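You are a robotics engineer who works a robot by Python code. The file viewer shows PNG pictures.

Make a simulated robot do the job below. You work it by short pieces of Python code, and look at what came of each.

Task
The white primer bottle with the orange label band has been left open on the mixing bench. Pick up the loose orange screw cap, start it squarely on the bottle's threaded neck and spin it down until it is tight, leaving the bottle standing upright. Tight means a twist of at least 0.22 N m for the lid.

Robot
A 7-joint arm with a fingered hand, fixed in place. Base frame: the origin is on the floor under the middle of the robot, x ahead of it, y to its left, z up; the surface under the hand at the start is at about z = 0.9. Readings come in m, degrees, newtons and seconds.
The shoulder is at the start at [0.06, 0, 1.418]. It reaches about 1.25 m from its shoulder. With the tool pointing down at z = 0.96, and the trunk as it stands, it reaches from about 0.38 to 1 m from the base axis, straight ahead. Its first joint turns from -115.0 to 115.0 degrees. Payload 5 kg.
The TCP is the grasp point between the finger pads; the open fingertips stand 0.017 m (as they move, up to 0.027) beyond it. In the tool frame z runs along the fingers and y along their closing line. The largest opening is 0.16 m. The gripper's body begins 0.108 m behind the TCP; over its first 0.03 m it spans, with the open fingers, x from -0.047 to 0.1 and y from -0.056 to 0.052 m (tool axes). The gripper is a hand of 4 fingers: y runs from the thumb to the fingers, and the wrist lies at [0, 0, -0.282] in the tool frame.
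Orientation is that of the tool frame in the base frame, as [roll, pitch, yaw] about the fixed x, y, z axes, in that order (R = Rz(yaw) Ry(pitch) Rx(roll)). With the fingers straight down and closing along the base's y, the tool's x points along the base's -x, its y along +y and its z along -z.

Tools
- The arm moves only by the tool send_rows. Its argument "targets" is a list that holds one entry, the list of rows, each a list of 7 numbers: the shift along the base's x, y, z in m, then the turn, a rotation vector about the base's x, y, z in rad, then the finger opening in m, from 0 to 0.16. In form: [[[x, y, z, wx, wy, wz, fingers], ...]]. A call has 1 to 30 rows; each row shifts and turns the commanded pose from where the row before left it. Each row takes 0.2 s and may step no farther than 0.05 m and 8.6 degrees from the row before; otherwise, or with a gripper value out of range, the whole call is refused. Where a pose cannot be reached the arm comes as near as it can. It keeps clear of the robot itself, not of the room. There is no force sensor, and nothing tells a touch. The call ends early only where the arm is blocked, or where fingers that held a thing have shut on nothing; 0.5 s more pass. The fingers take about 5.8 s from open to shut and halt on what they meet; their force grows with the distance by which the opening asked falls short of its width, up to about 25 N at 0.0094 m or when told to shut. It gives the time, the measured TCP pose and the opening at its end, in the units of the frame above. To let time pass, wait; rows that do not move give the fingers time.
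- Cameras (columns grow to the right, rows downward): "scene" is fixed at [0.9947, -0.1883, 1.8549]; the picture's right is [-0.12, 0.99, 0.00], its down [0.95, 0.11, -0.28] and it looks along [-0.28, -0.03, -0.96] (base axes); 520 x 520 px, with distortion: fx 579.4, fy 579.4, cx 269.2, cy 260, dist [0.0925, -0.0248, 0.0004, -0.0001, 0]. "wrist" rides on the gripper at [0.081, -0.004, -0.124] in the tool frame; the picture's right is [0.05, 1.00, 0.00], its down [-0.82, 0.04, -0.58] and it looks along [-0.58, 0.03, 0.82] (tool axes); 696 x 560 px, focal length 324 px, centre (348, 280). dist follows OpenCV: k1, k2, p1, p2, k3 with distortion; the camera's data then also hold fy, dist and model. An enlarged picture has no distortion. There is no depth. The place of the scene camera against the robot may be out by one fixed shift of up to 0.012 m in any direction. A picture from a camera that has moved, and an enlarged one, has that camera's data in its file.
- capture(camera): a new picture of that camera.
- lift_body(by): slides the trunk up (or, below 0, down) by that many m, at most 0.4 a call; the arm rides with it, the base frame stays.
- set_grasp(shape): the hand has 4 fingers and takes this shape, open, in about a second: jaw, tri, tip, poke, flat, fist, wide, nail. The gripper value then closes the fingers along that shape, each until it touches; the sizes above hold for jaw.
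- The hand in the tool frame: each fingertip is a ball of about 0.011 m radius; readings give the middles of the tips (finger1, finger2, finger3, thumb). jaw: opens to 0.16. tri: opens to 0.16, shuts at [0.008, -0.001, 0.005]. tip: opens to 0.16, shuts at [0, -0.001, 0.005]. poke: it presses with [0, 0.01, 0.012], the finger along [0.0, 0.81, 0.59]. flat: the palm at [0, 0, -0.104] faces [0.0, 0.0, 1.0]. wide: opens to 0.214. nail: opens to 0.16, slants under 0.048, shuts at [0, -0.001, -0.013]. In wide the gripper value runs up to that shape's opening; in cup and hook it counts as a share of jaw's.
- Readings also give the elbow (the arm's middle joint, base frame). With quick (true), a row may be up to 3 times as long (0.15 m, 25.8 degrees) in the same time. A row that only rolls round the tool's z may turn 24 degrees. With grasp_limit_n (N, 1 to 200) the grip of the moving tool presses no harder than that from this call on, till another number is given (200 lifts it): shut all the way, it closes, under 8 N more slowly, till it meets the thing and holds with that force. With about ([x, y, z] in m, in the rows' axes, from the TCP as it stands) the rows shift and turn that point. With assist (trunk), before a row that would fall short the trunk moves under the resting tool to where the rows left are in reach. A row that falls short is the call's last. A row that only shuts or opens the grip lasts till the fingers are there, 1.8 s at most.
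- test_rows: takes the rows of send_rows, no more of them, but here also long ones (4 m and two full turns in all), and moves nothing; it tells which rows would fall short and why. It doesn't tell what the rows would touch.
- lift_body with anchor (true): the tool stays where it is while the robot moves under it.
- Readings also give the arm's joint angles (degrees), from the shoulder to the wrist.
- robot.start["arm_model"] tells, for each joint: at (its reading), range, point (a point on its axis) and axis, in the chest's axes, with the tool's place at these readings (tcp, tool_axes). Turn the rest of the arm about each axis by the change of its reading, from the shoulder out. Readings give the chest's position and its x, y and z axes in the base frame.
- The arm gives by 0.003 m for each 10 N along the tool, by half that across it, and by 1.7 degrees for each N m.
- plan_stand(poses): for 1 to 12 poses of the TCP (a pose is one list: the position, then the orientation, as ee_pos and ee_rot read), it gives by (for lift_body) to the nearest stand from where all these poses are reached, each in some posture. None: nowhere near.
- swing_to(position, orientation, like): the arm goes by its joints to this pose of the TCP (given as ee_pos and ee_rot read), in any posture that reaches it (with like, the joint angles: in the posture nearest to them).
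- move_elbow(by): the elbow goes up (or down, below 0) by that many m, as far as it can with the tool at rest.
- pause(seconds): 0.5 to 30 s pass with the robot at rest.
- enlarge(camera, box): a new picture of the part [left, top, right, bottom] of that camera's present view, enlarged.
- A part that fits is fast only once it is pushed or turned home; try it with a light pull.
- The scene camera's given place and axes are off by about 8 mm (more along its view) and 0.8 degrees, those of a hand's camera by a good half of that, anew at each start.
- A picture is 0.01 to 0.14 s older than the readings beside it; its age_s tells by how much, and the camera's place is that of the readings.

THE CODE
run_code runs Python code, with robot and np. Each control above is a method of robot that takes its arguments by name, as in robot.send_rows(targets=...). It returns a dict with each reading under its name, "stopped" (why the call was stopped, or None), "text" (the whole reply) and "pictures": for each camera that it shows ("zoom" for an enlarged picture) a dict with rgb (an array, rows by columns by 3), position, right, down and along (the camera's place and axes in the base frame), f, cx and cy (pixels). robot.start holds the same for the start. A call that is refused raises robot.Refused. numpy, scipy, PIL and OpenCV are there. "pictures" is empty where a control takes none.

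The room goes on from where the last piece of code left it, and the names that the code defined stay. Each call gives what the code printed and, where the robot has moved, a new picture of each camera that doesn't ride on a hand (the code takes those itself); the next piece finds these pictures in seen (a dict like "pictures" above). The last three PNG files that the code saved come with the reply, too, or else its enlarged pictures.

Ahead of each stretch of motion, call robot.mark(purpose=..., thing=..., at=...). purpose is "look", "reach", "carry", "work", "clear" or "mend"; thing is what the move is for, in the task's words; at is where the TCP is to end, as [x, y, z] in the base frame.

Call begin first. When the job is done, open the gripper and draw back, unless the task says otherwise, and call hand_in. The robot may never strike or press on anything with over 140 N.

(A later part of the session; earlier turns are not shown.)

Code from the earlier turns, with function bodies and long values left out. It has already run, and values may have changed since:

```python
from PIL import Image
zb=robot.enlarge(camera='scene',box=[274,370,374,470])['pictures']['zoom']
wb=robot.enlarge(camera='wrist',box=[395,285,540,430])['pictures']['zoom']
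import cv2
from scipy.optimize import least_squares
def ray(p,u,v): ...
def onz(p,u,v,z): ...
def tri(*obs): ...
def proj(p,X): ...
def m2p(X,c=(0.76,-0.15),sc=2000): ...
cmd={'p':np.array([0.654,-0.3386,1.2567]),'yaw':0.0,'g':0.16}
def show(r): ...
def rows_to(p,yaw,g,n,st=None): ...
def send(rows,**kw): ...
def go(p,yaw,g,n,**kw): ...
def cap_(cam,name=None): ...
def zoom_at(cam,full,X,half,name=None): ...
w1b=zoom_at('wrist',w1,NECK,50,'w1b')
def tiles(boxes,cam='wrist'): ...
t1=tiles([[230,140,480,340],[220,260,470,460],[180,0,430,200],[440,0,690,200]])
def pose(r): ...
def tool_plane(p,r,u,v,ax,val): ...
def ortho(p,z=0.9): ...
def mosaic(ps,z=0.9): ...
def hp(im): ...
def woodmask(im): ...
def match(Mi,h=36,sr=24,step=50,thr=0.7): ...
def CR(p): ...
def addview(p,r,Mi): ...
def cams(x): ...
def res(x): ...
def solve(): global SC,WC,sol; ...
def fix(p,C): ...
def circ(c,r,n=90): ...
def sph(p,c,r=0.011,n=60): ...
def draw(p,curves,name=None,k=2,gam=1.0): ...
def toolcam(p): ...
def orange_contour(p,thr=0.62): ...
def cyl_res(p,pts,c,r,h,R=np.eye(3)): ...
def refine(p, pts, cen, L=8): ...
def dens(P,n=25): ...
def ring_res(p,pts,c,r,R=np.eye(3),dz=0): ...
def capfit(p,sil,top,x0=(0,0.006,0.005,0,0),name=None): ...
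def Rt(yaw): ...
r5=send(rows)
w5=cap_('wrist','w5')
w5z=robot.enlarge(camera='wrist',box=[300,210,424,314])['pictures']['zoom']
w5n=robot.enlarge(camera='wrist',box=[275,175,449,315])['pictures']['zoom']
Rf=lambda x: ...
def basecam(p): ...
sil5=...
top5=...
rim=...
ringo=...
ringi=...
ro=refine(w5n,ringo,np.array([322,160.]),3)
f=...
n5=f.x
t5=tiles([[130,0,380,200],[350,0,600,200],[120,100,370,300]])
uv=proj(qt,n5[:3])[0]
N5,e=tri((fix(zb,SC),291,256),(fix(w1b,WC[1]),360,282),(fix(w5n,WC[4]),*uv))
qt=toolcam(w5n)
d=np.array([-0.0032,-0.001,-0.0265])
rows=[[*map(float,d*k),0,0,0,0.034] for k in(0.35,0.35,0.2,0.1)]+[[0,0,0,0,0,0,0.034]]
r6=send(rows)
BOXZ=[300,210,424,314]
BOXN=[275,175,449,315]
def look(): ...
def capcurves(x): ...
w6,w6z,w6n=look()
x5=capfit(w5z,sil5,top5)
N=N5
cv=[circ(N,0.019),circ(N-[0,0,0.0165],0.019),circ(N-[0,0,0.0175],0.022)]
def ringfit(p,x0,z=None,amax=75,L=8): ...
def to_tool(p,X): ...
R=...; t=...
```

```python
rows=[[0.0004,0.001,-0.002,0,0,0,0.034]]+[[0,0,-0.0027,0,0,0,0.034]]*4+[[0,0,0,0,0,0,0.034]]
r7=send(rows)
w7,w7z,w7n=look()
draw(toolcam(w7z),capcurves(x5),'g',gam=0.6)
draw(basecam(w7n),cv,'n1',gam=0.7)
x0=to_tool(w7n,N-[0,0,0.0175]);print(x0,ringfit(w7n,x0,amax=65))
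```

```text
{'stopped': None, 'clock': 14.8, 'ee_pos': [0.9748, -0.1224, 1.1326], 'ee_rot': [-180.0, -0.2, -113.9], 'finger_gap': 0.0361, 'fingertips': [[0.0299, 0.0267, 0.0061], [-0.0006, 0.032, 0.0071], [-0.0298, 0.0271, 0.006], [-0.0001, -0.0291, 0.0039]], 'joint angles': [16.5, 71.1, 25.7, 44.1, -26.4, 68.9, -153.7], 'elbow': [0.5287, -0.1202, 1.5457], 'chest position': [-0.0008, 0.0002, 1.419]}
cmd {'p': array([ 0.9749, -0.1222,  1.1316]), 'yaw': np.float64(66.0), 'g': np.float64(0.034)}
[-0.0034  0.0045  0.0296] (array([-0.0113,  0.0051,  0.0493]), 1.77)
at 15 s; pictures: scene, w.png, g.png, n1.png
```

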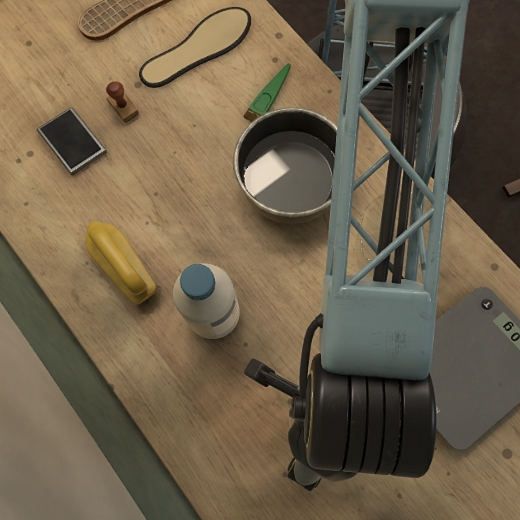

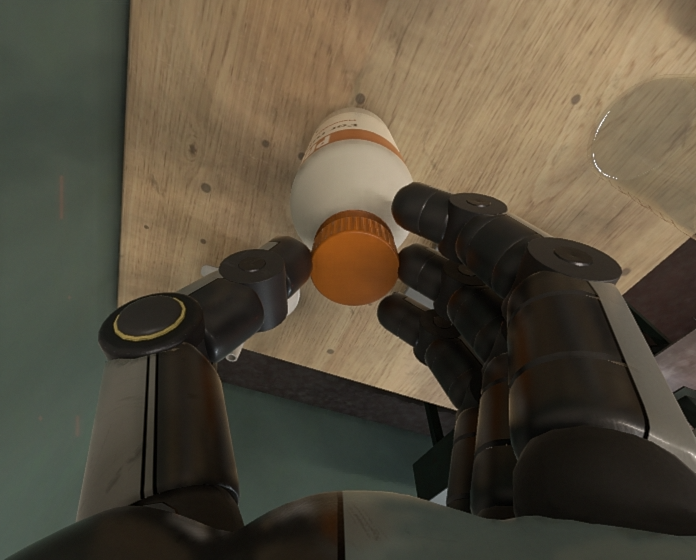

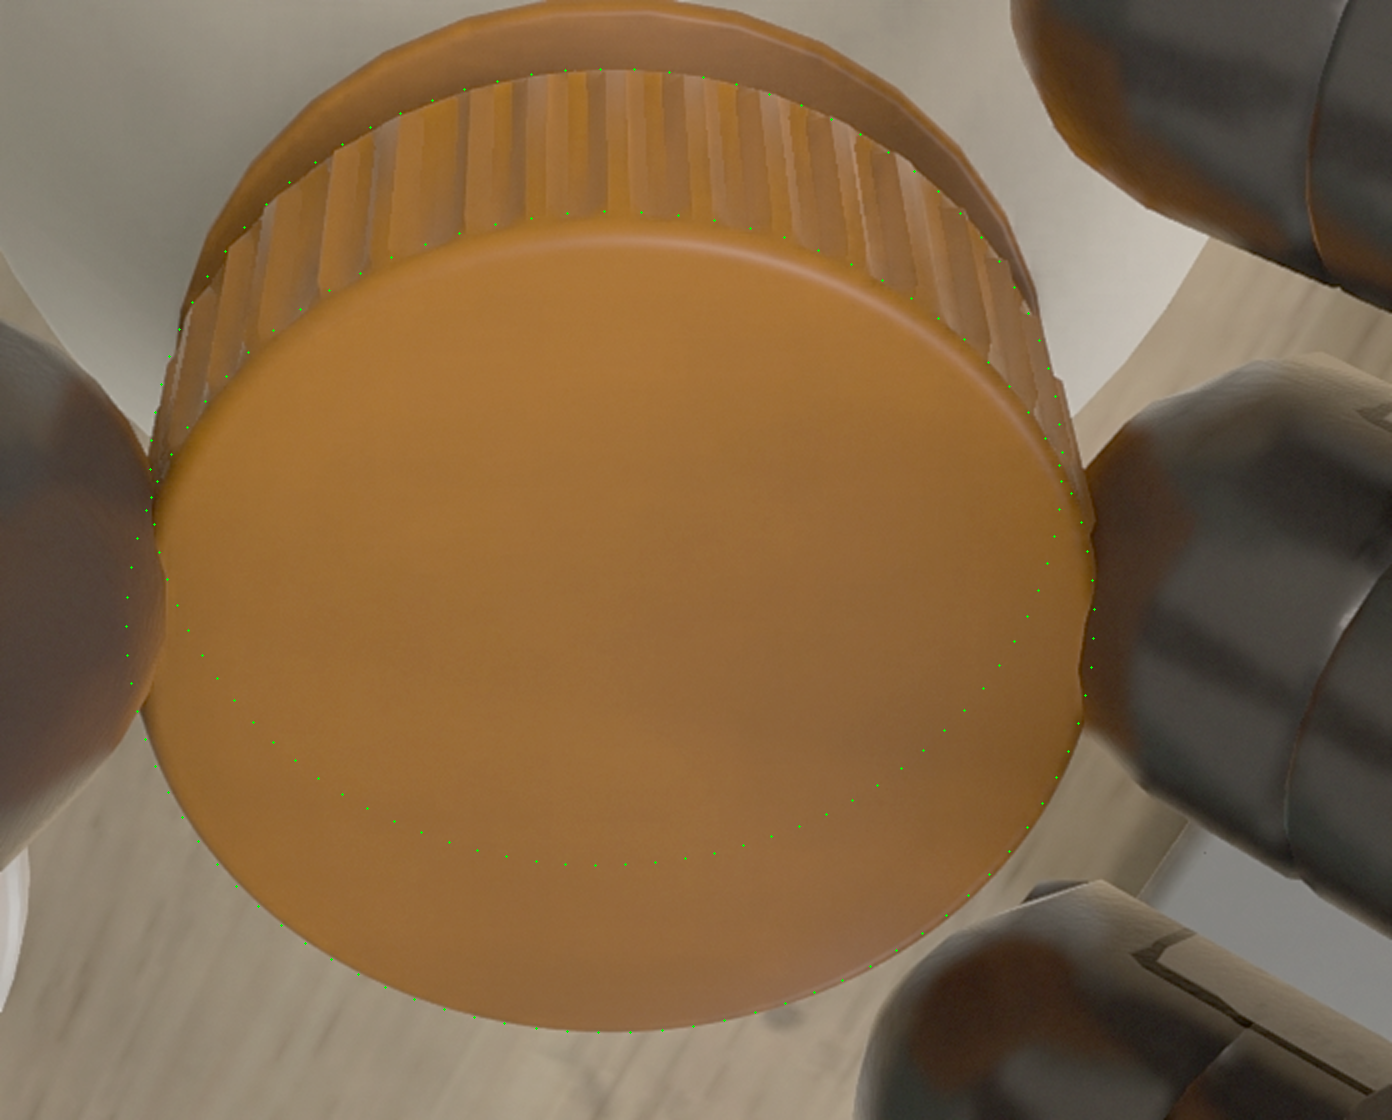

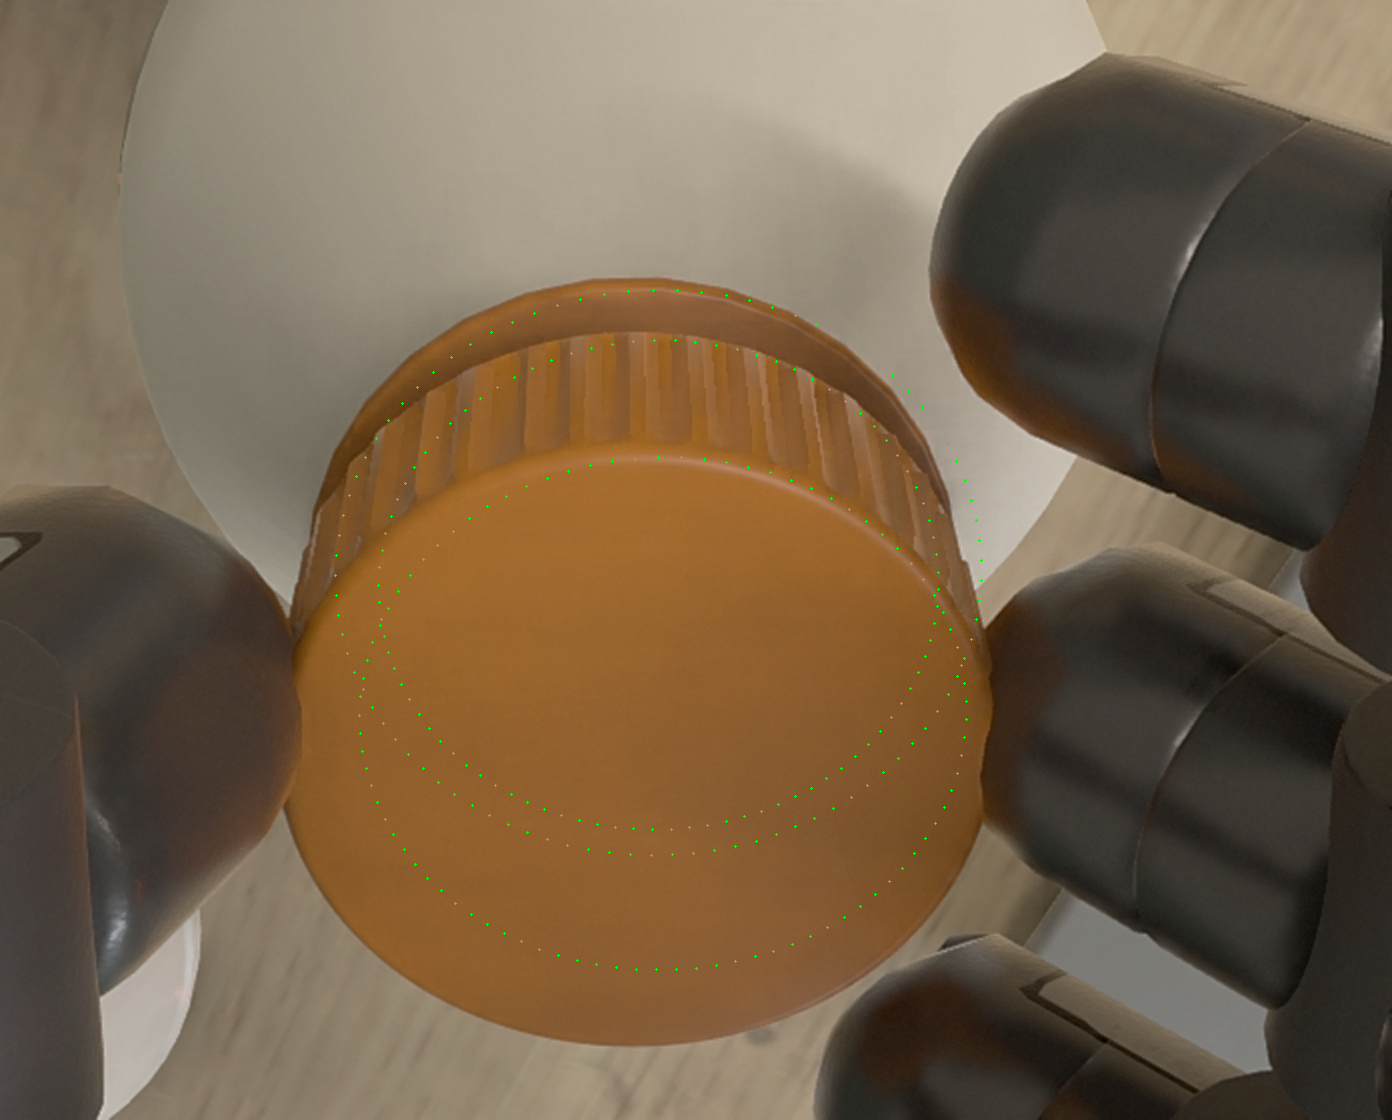

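```python
BOXL=[270,85,434,217]
w7l=robot.enlarge(camera='wrist',box=BOXL)['pictures']['zoom']
coff=np.array([-0.0022,0.0026,0])
def turn_rows(deg,dz,g,n,dxy=(0,0)):
    rows=[];y=cmd['yaw']
    for i in range(n):
        y2=y-deg/n;d=Rt(y)@coff-Rt(y2)@coff
        rows.append([float(d[0]+dxy[0]/n),float(d[1]+dxy[1]/n),dz/n,0,0,float(np.radians(-deg/n)),g]);y=y2
    return rows
robot.mark(purpose='work',thing='orange screw cap',at=[0.973,-0.119,1.127])
r8=send(turn_rows(93,-0.0025,0.031,11,dxy=(-0.0007,0.0002)))
w8,w8z,w8n=look();w8l=robot.enlarge(camera='wrist',box=BOXL)['pictures']['zoom']
draw(toolcam(w8n),capcurves(x5),'g',gam=0.6)
def unwrap(q,c=None,r=0.0445):
    c=N if c is None else c
    a=np.radians(np.arange(0,360,0.25));z=np.arange(1.07,0.90,-0.001)
    A,Z=np.meshgrid(a,z);P=np.c_[c[0]+r*np.cos(A).ravel(),c[1]+r*np.sin(A).ravel(),Z.ravel()]
    uv=(proj(q,P)-0.5).astype(np.float32);im=cv2.remap(q['rgb'],uv[:,0].reshape(A.shape),uv[:,1].reshape(A.shape),cv2.INTER_LINEAR)
    vis=((q['position']-P)[:,0]*np.cos(A).ravel()+(q['position']-P)[:,1]*np.sin(A).ravel()).reshape(A.shape)>0
    im[~vis]=0;im[:,::120]=(0,255,0);return im
U=[unwrap(fix(wb,WC[0])),unwrap(fix(t1[1],WC[1])),unwrap(basecam(w7l)),unwrap(basecam(w8l))]
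Image.fromarray(np.vstack(U)).save('U.png')
```

```text
{'stopped': None, 'clock': 17.5, 'ee_pos': [0.9683, -0.1202, 1.1302], 'ee_rot': [179.7, -0.1, 152.7], 'finger_gap': 0.0346, 'fingertips': [[0.0293, 0.0226, 0.0058], [0.0004, 0.0331, 0.0068], [-0.0298, 0.0227, 0.0053], [0.0, -0.0281, 0.0027]], 'joint angles': [11.5, 68.4, 10.2, 46.6, -10.1, 65.6, -66.2], 'elbow': [0.5304, -0.0894, 1.5617], 'chest position': [-0.0008, 0.0, 1.419]}
cmd {'p': array([ 0.9695, -0.1202,  1.1291]), 'yaw': np.float64(-26.999999999999986), 'g': np.float64(0.031)}
at 17 s; pictures: scene, w.png, g.png, U.png
```

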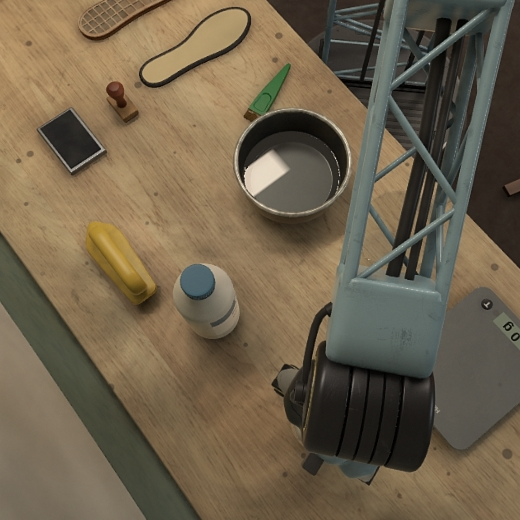

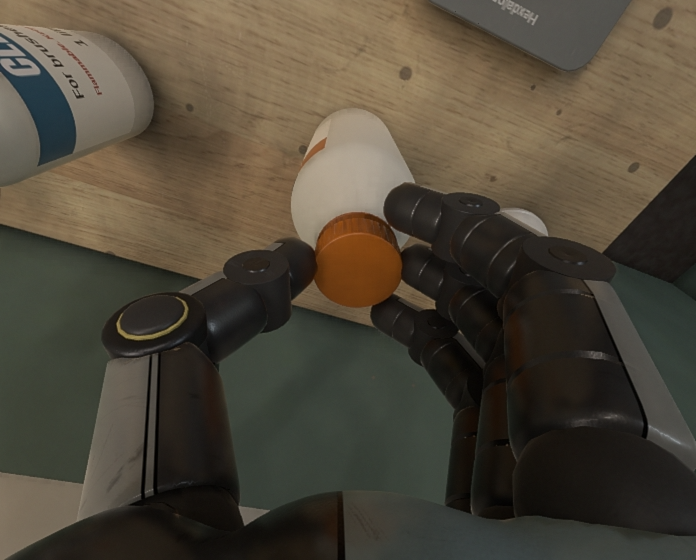

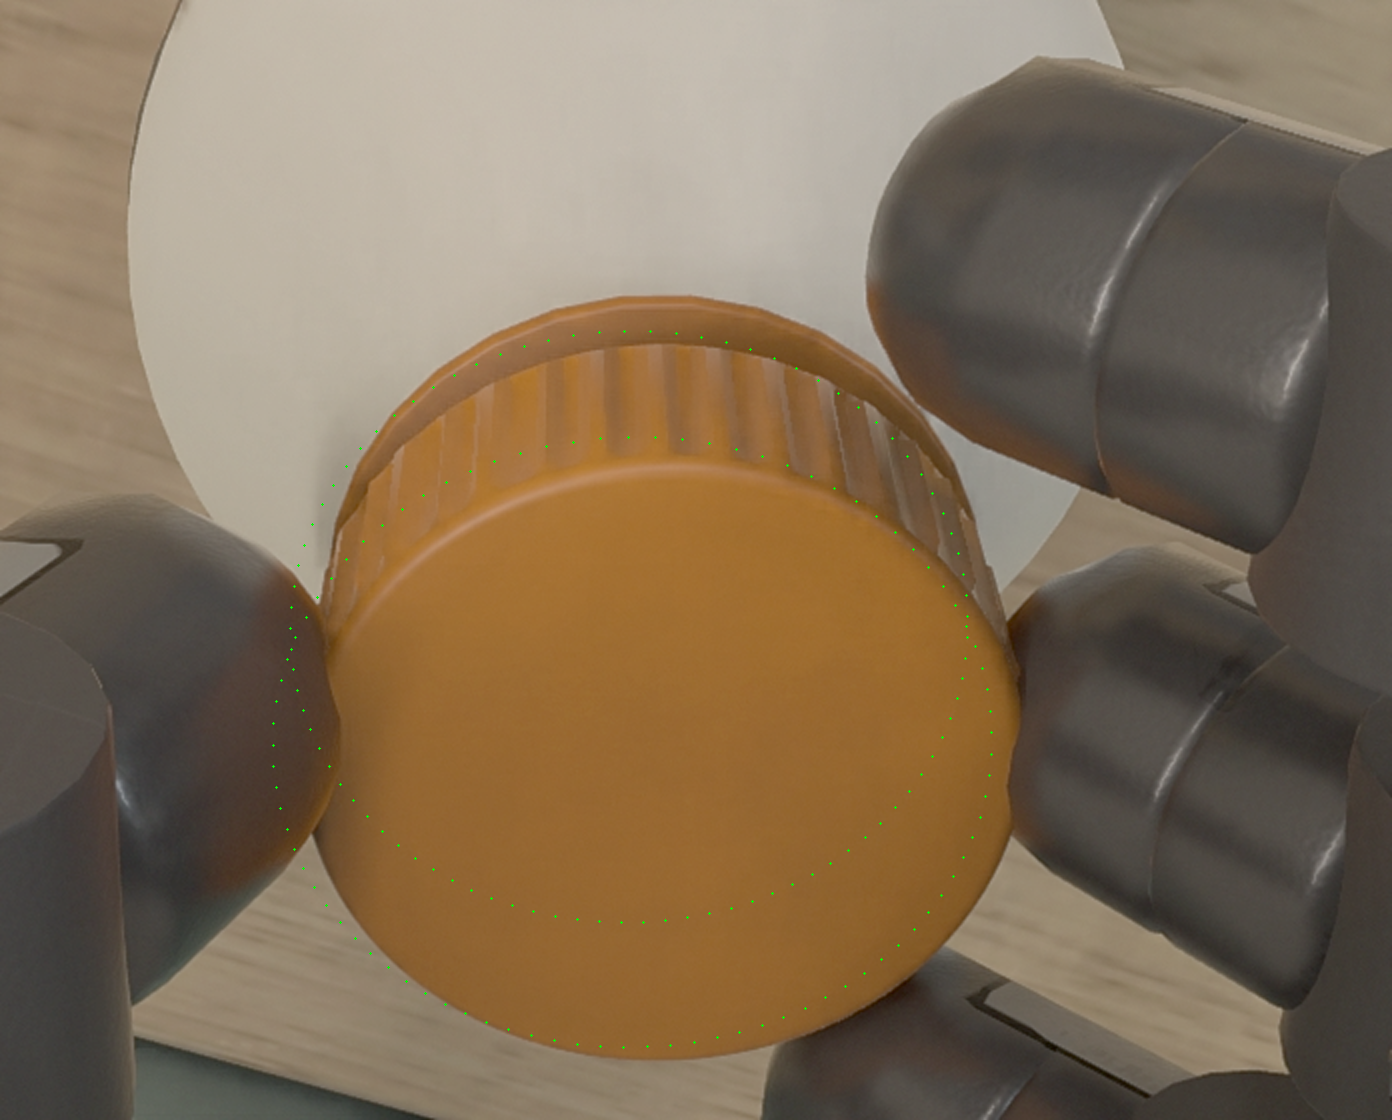

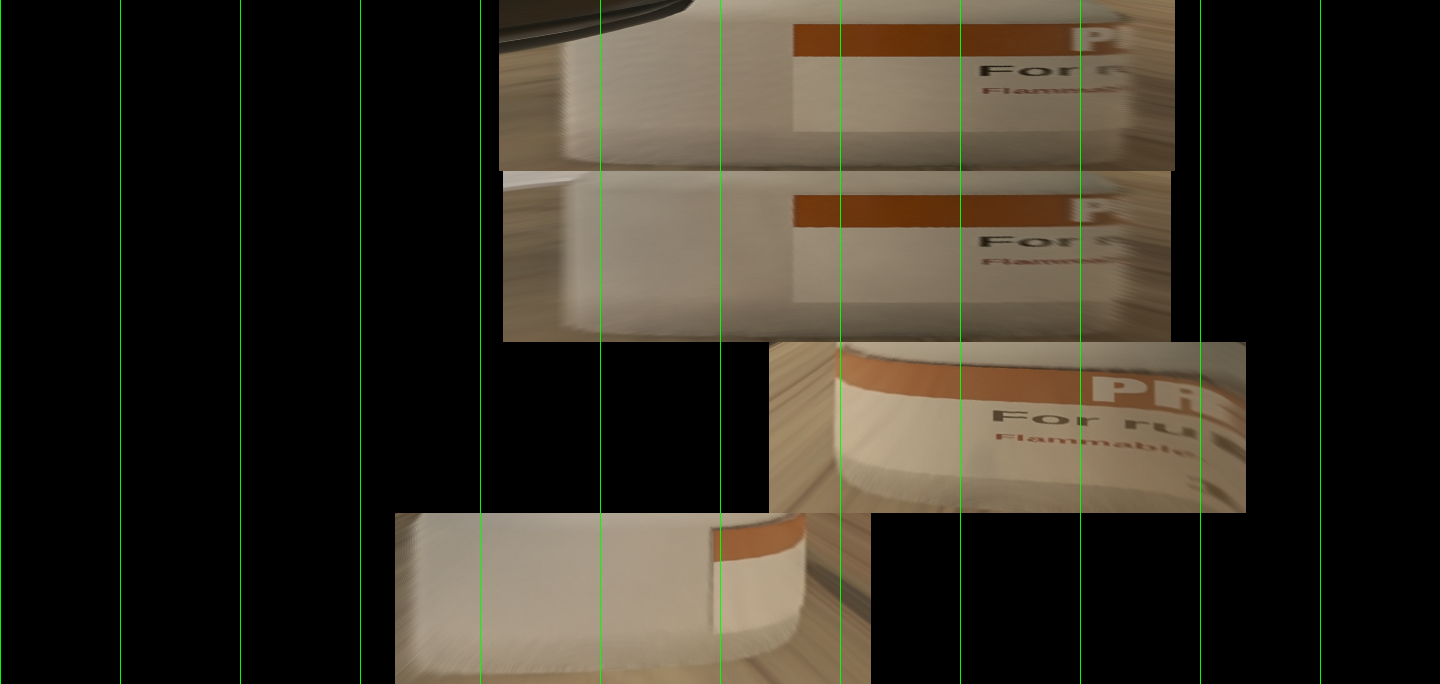

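```python
from scipy.ndimage import map_coordinates
def arc(c,r,a0,a1,n=40):
    a=np.radians(np.linspace(a0,a1,n));return np.array(c)+r*np.c_[np.cos(a),np.sin(a),0*a]
def edge_any(p,pts,cen,L):
    f=cv2.GaussianBlur(p['rgb'].astype(np.float32),(0,0),1.2);f=np.log(f+8);out=[]
    for a in pts:
        d=a-cen;d/=np.linalg.norm(d);t=np.arange(-L,L,0.25);P=a+t[:,None]*d
        v=np.array([np.gradient(map_coordinates(f[...,k],[P[:,1]-0.5,P[:,0]-0.5],order=1)) for k in range(3)])
        out.append(P[np.argmax((v**2).sum(0))])
    return np.array(out)
def capauto(p,x0):
    # x: cap top centre (tool), and depth of the ring under the cap top
    qt=toolcam(p);x=np.array(x0,float)
    for L in(12,4):
        c=proj(qt,x[:3])[0]
        far=refine(p,proj(qt,arc(x[:3],0.0215,-165,-108)),c,L);far2=refine(p,proj(qt,arc(x[:3],0.0215,108,195)),c,L)
        rg=refine(p,proj(qt,arc(x[:3]+[0,0,x[3]],0.022,-55,35)),c,L)
        f=least_squares(lambda y:np.r_[ring_res(qt,np.vstack([far,far2]),y[:3],0.0215),ring_res(qt,rg,y[:3]+[0,0,y[3]],0.022)],x,x_scale=0.001,loss='soft_l1',f_scale=0.5);x=f.x
    return x
x7=capauto(w7n,[-0.002,0.0026,0.006,0.024]);x8=capauto(w8n,[-0.0028,0.0043,0.005,0.024]);print(x7,x8)
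def basefit(p,c0,name=None):
    q=basecam(p);az=np.degrees(np.arctan2(*(q['position']-c0)[1::-1]))
    cv=[circ([*c0[:2],0.905],0.0435,120),circ([*c0[:2],1.05],0.0445,120)]
    return draw(q,cv,name)
a=np.hstack([basefit(w7l,N)[:900,200:1200],basefit(w8l,N)[:900,200:1200]]);Image.fromarray(a).save('b.png')
for p,x in((w7n,x7),(w8n,x8)):
    q=basecam(p);qt=toolcam(p);print('cap in base',q['position']+CR(q)@(CR(qt).T@(x[:3]-qt['position'])))
```

```text
[-0.002   0.0026  0.0055  0.0225] [-0.0027  0.0043  0.005   0.0222]
cap in base [ 0.9735 -0.1208  1.1263]
cap in base [ 0.9728 -0.1176  1.1247]
at 17 s; pictures: b.png
```

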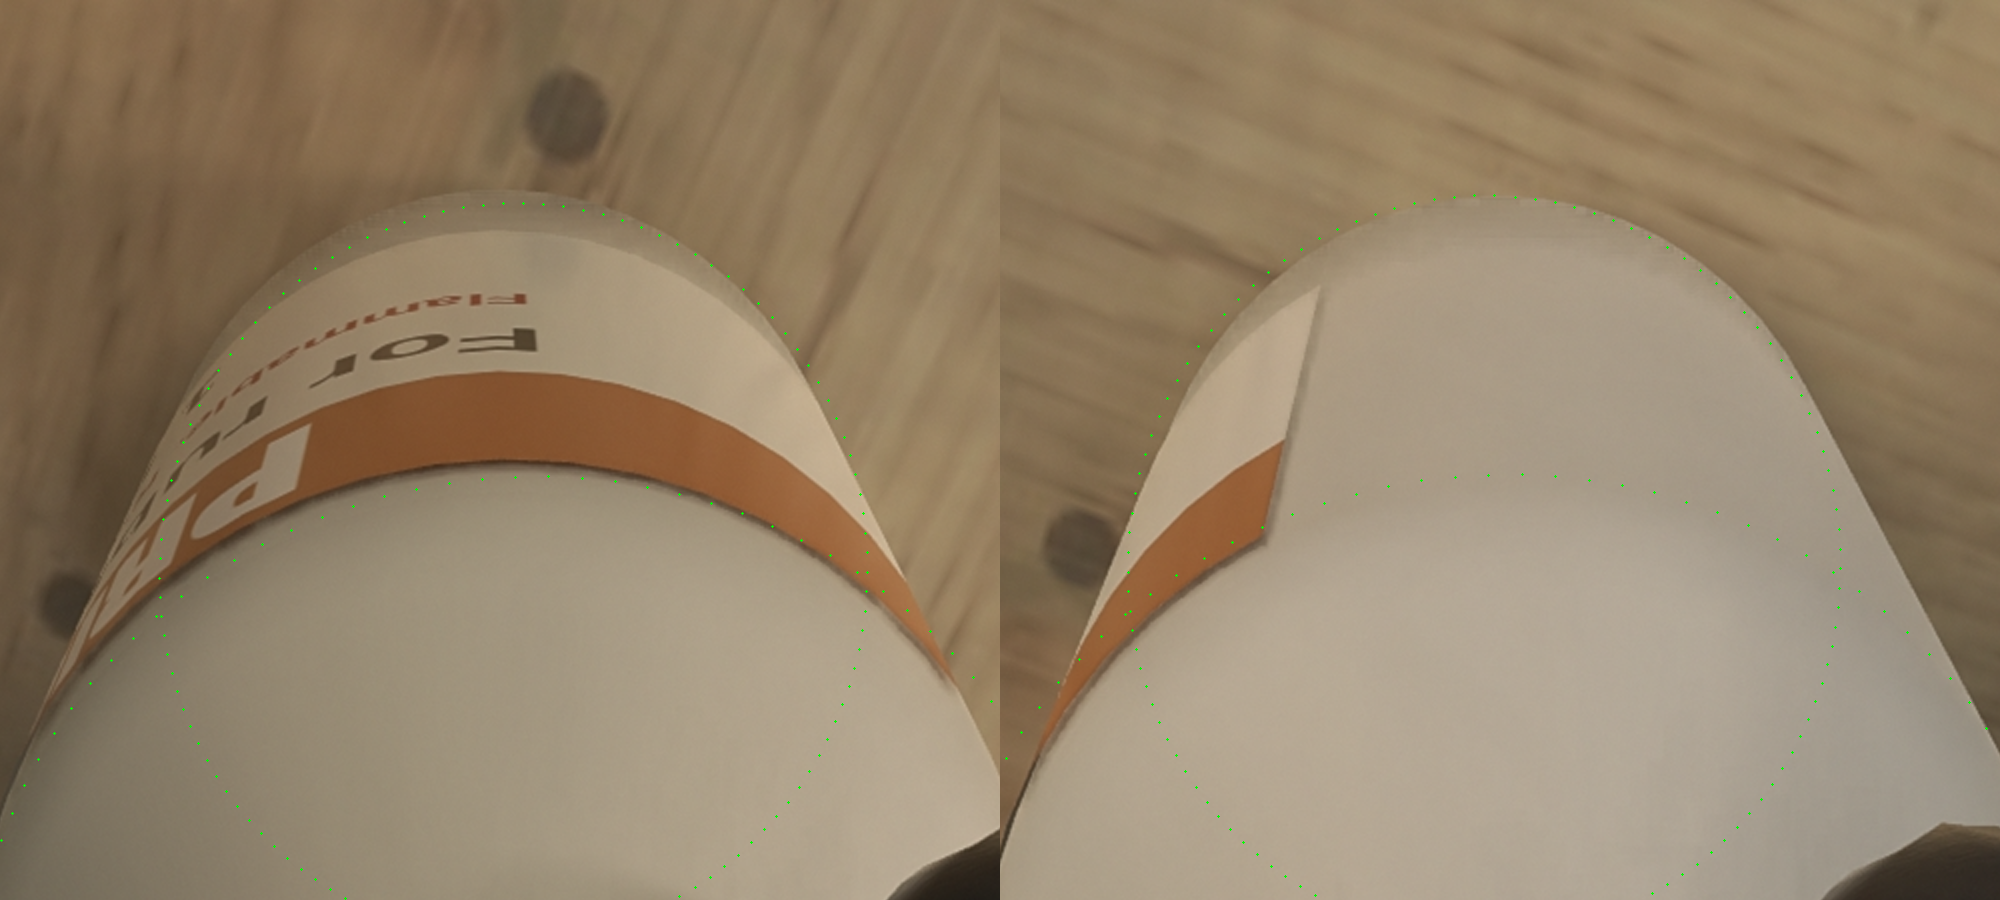

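```python
coff=np.array([-0.0025,0.006,0])
sh=-Rt(cmd['yaw'])@np.array([0,0.0018,0])+[-0.0005,0,0]
rows=[[float(sh[0]/2),float(sh[1]/2),-0.0018,0,0,0,g] for g in(0.028,0.025)]+[[0,0,0,0,0,0,0.025]]
r9=send(rows)
def look2():
    global wl
    a=look();wl=robot.enlarge(camera='wrist',box=BOXL)['pictures']['zoom'];return (*a,wl)
w9,w9z,w9n,w9l=look2()
def report(wn,wl,x0):
    x=capauto(wn,x0);x=capauto(wn,x);q=basecam(wn);qt=toolcam(wn);cb=q['position']+CR(q)@(CR(qt).T@(x[:3]-qt['position']))
    print('cap in tool',x,'in base',cb)
    draw(qt,[circ(x[:3],0.0215),circ(x[:3]+[0,0,x[3]],0.022)],'g',gam=0.6)
    U.append(unwrap(basecam(wl),cb,0.0455))
    b=cv2.resize(basefit(wl,cb),(720,580));b=np.hstack([b,cv2.resize(wl['rgb'],(720,580))])
    Image.fromarray(np.vstack([U[1]]+U[-2:]+[b])).save('U.png');return x,cb
x9,c9=report(w9n,w9l,[-0.0025,0.0055,0.0045,0.0222])
```

```text
{'stopped': None, 'clock': 18.4, 'ee_pos': [0.9688, -0.1214, 1.1292], 'ee_rot': [179.7, 0.0, 152.8], 'finger_gap': 0.0317, 'fingertips': [[0.0297, 0.0163, 0.0025], [0.0001, 0.034, 0.007], [-0.0302, 0.0189, 0.0037], [-0.0003, -0.0259, 0.0029]], 'joint angles': [11.7, 68.4, 10.3, 46.8, -10.1, 65.4, -66.3], 'elbow': [0.5327, -0.0872, 1.562], 'chest position': [-0.0005, -0.0002, 1.4189]}
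cmd {'p': array([ 0.9682, -0.1218,  1.1255]), 'yaw': np.float64(-26.999999999999986), 'g': np.float64(0.025)}
cap in tool [-0.003   0.0058  0.0042  0.0226] in base [ 0.9723 -0.1172  1.1241]
at 18 s; pictures: scene, w.png, g.png, U.png
```

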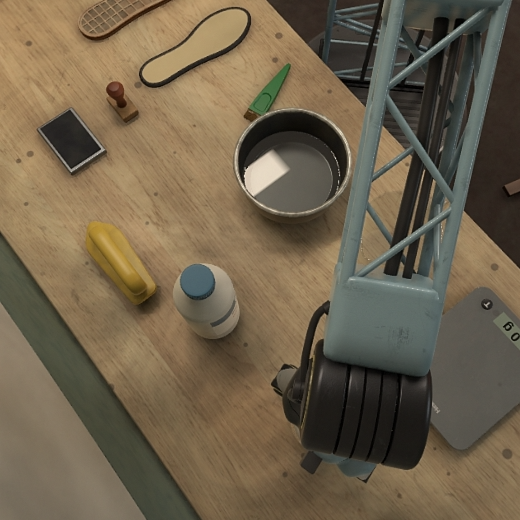

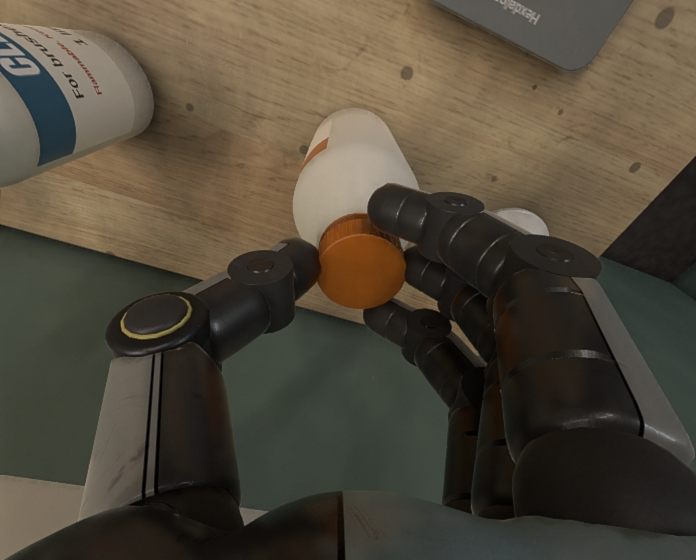

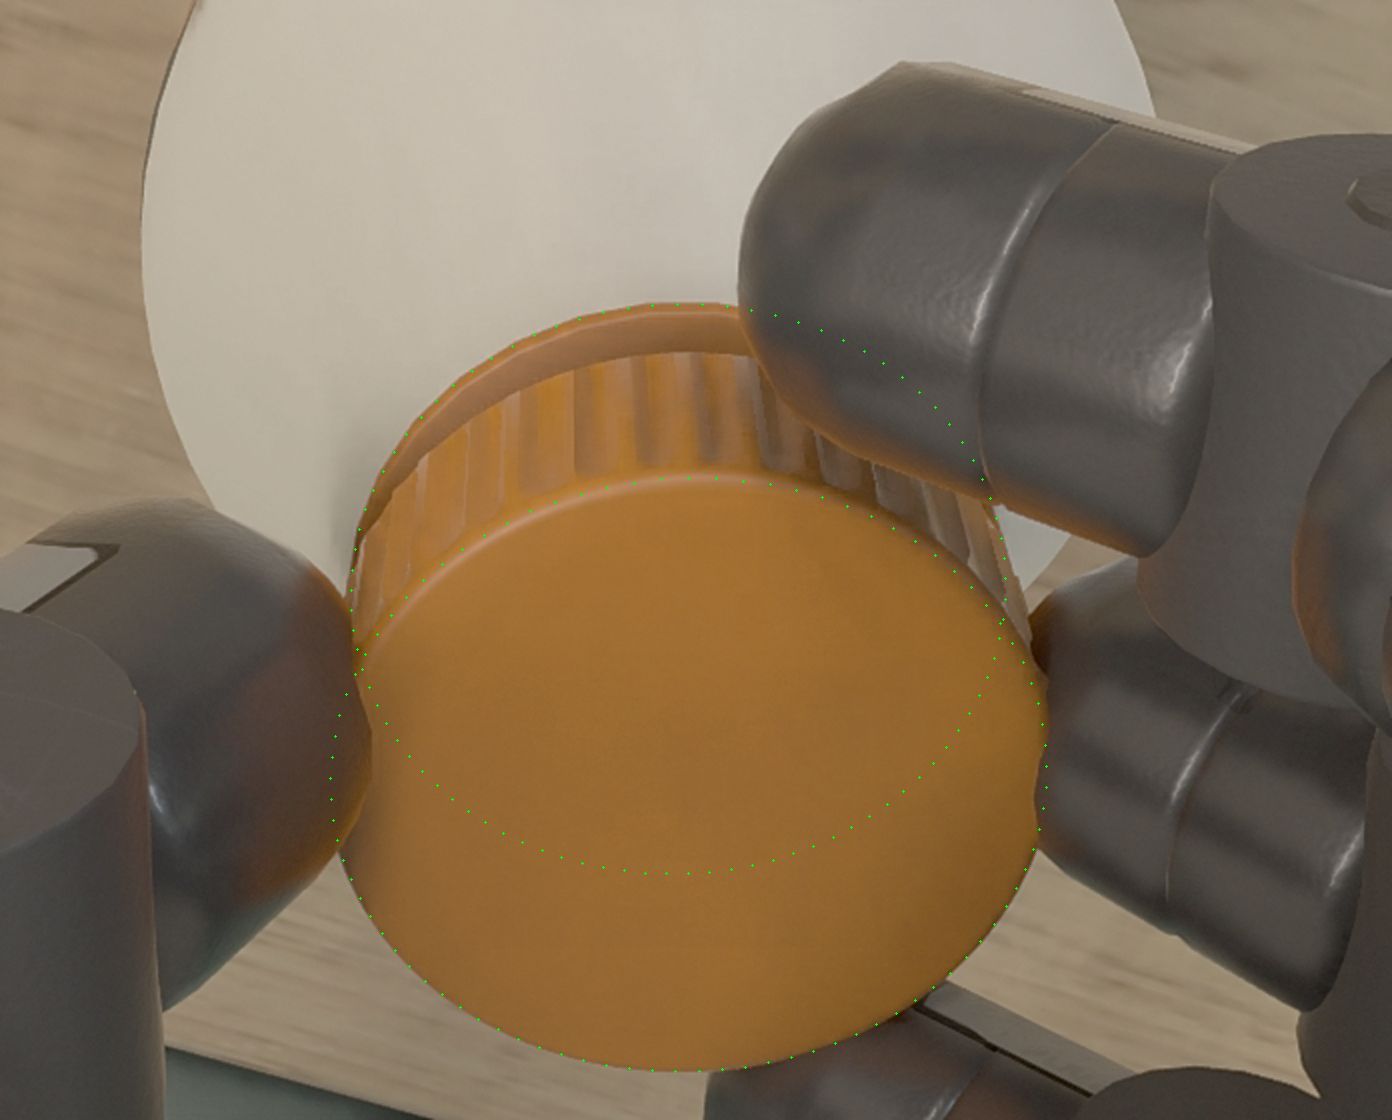

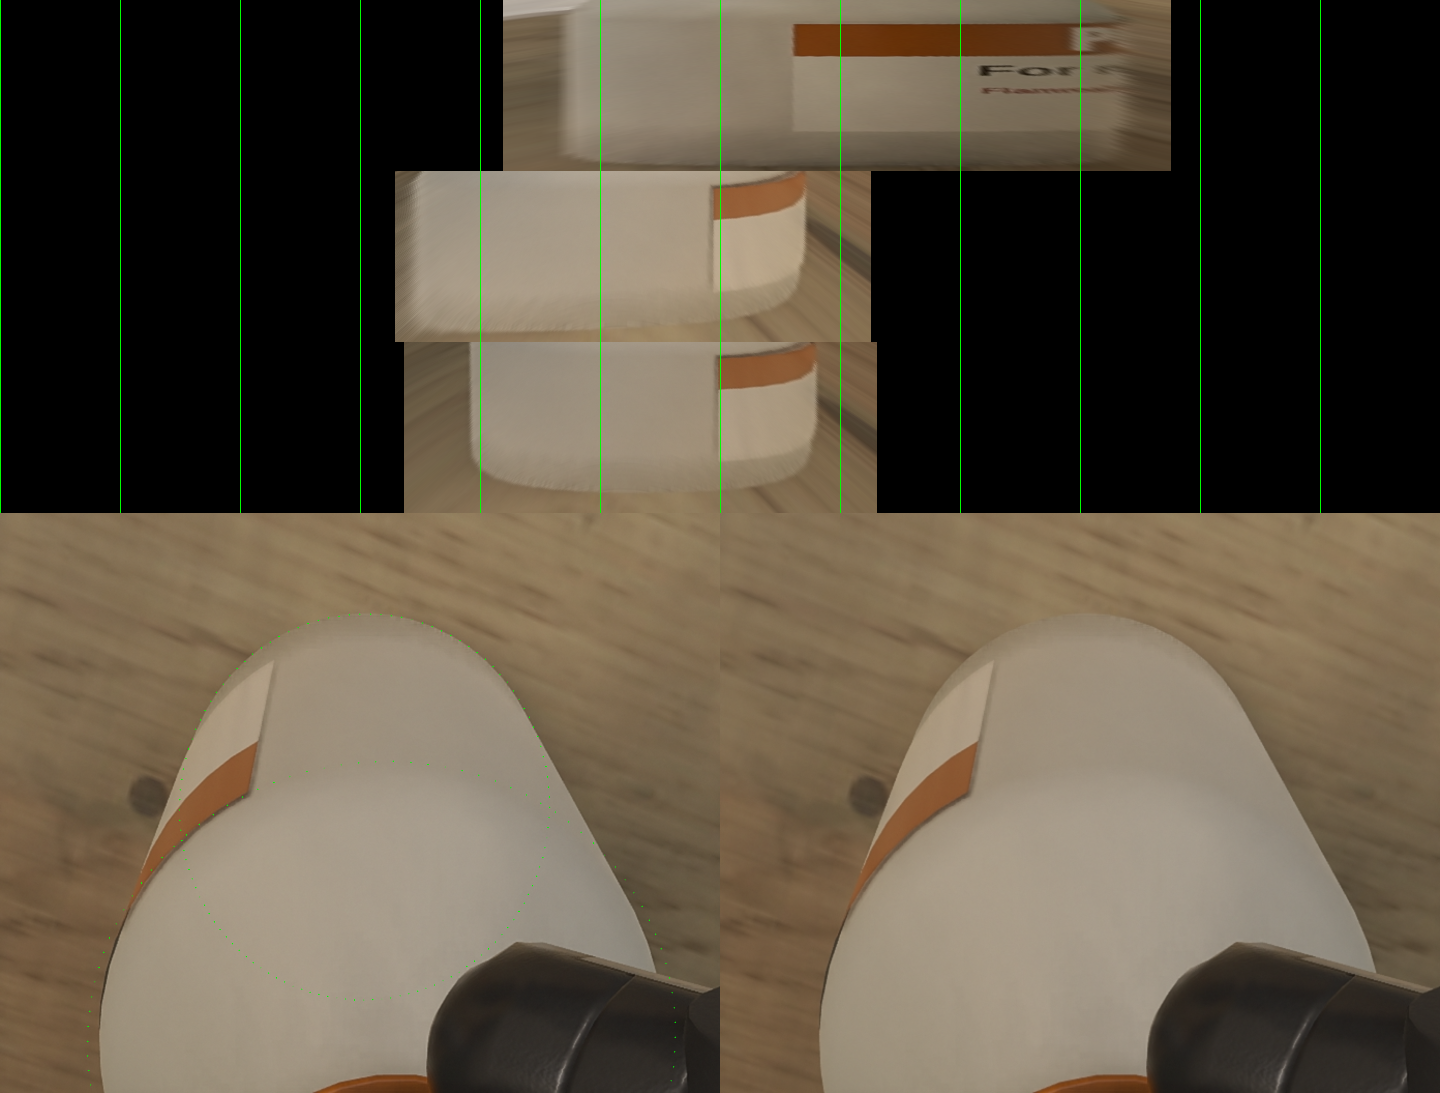

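```python
coff=np.array([-0.0028,0.0058,0])
r10=send(turn_rows(110,-0.002,0.025,13))
w10,w10z,w10n,w10l=look2()
x10,c10=report(w10n,w10l,x9)
```

```text
{'stopped': None, 'clock': 21.6, 'ee_pos': [0.971, -0.1122, 1.1273], 'ee_rot': [179.7, 0.1, 42.9], 'finger_gap': 0.0319, 'fingertips': [[0.03, 0.017, 0.0032], [0.0001, 0.034, 0.007], [-0.0302, 0.0189, 0.0037], [-0.0008, -0.0245, 0.0023]], 'joint angles': [3.3, 68.8, -9.6, 46.2, 9.5, 65.5, 36.4], 'elbow': [0.5394, -0.0349, 1.562], 'chest position': [-0.0006, -0.0002, 1.4188]}
cmd {'p': array([ 0.9715, -0.1118,  1.1235]), 'yaw': np.float64(-137.0), 'g': np.float64(0.025)}
cap in tool [-0.0031  0.006   0.0035  0.0216] in base [ 0.9727 -0.1175  1.1236]
at 22 s; pictures: scene, w.png, g.png, U.png
```

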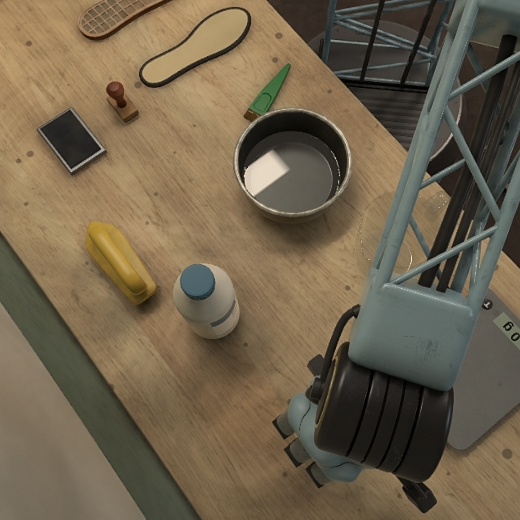

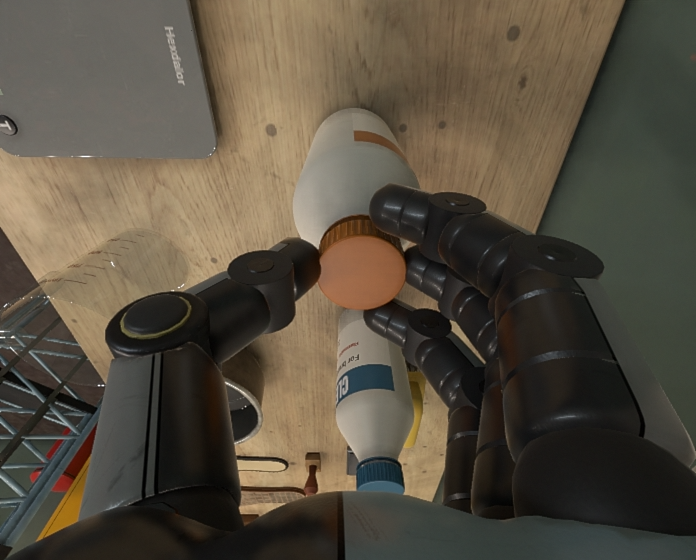

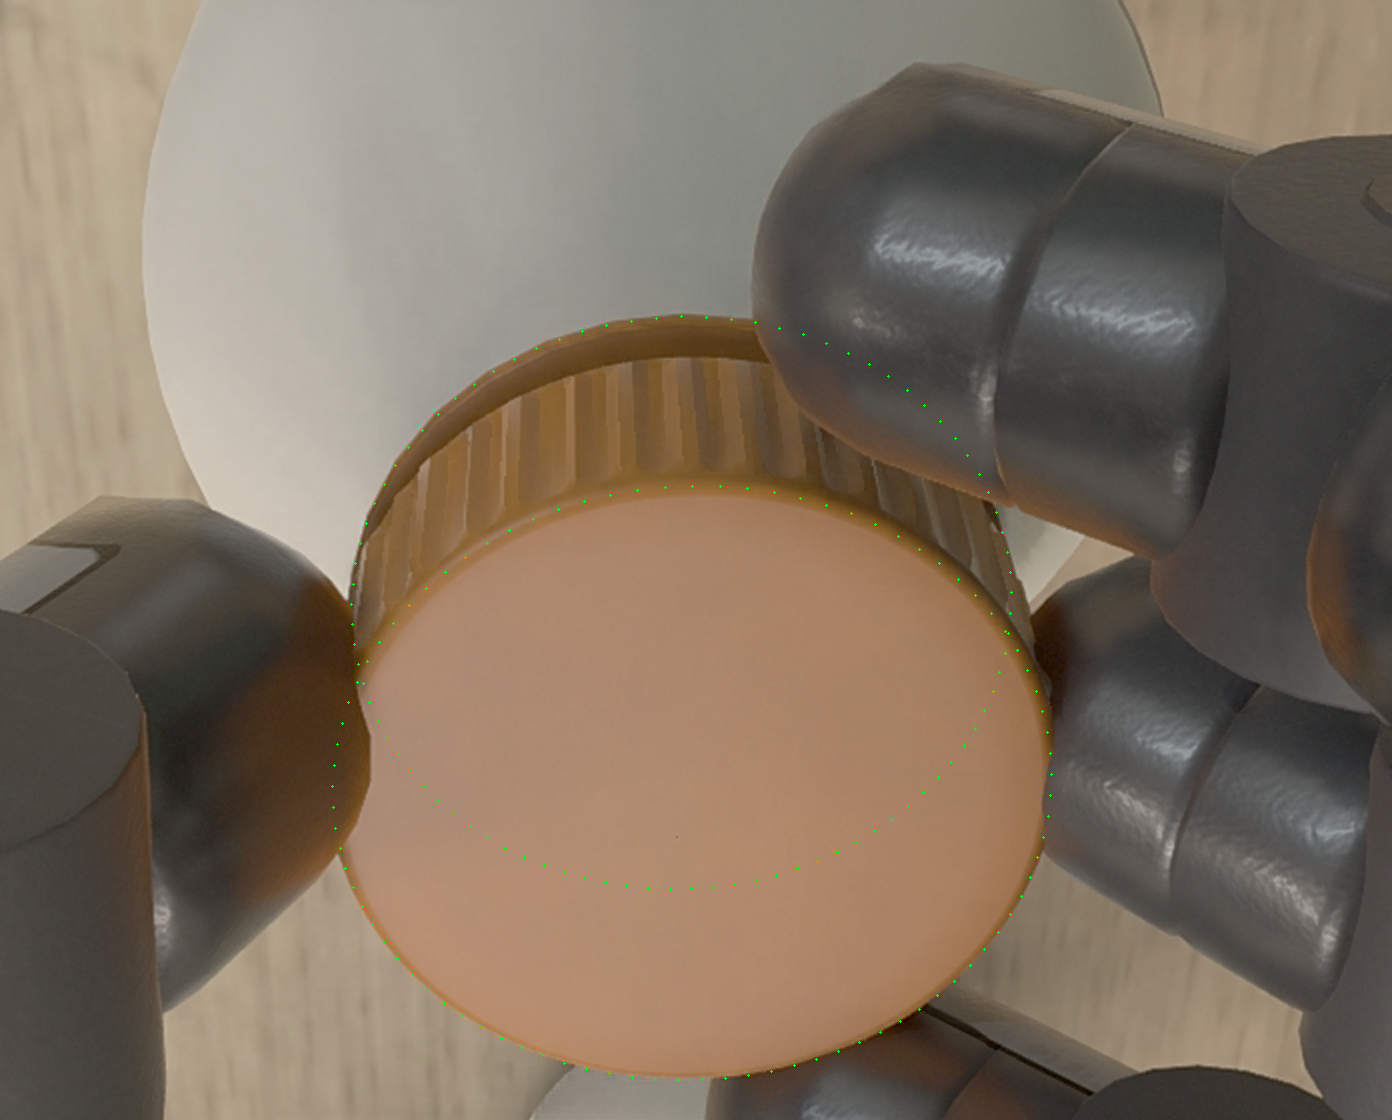

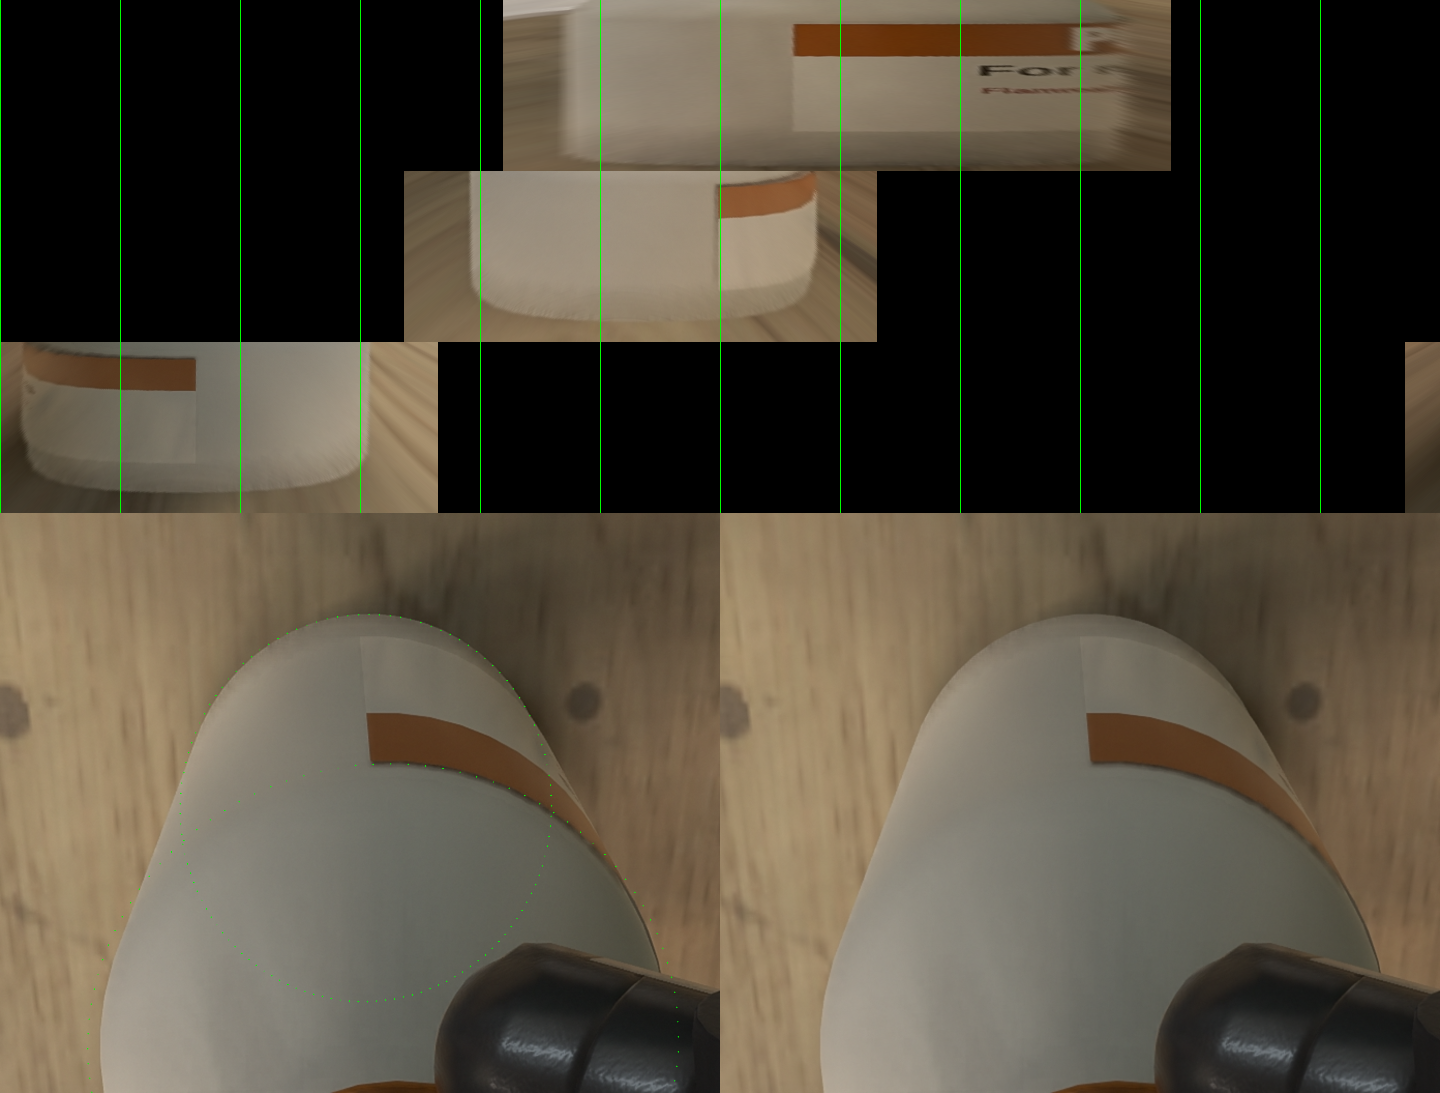

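```python
coff=np.array([-0.003,0.0059,0])
rows=turn_rows(135,-0.002,0.025,16)
print(robot.test_rows(targets=[rows])['text'])
r11=send(rows)
w11,w11z,w11n,w11l=look2()
x11,c11=report(w11n,w11l,x10)
```

```text
every row is in reach
fingertips at the last pose, as now bent (base frame): [[0.96, -0.15, 1.118], [0.944, -0.12, 1.114], [0.96, -0.09, 1.117], [1.003, -0.122, 1.118]]
{'stopped': None, 'clock': 25.2, 'ee_pos': [0.9783, -0.1209, 1.1253], 'ee_rot': [-179.8, -0.2, -91.7], 'finger_gap': 0.0315, 'fingertips': [[0.0304, 0.0187, 0.0038], [0.0002, 0.0344, 0.0053], [-0.03, 0.02, 0.0056], [0.0005, -0.0256, 0.0026]], 'joint angles': [-2.8, 72.9, -30.4, 42.7, 30.8, 69.8, 163.2], 'elbow': [0.548, 0.0038, 1.528], 'chest position': [-0.0006, 0.0, 1.4188]}
cmd {'p': array([ 0.9791, -0.1214,  1.1215]), 'yaw': np.float64(-272.0), 'g': np.float64(0.025)}
cap in tool [-0.004   0.0058  0.0041  0.0217] in base [ 0.9726 -0.1178  1.1217]
at 25 s; pictures: scene, w.png, g.png, U.png
```

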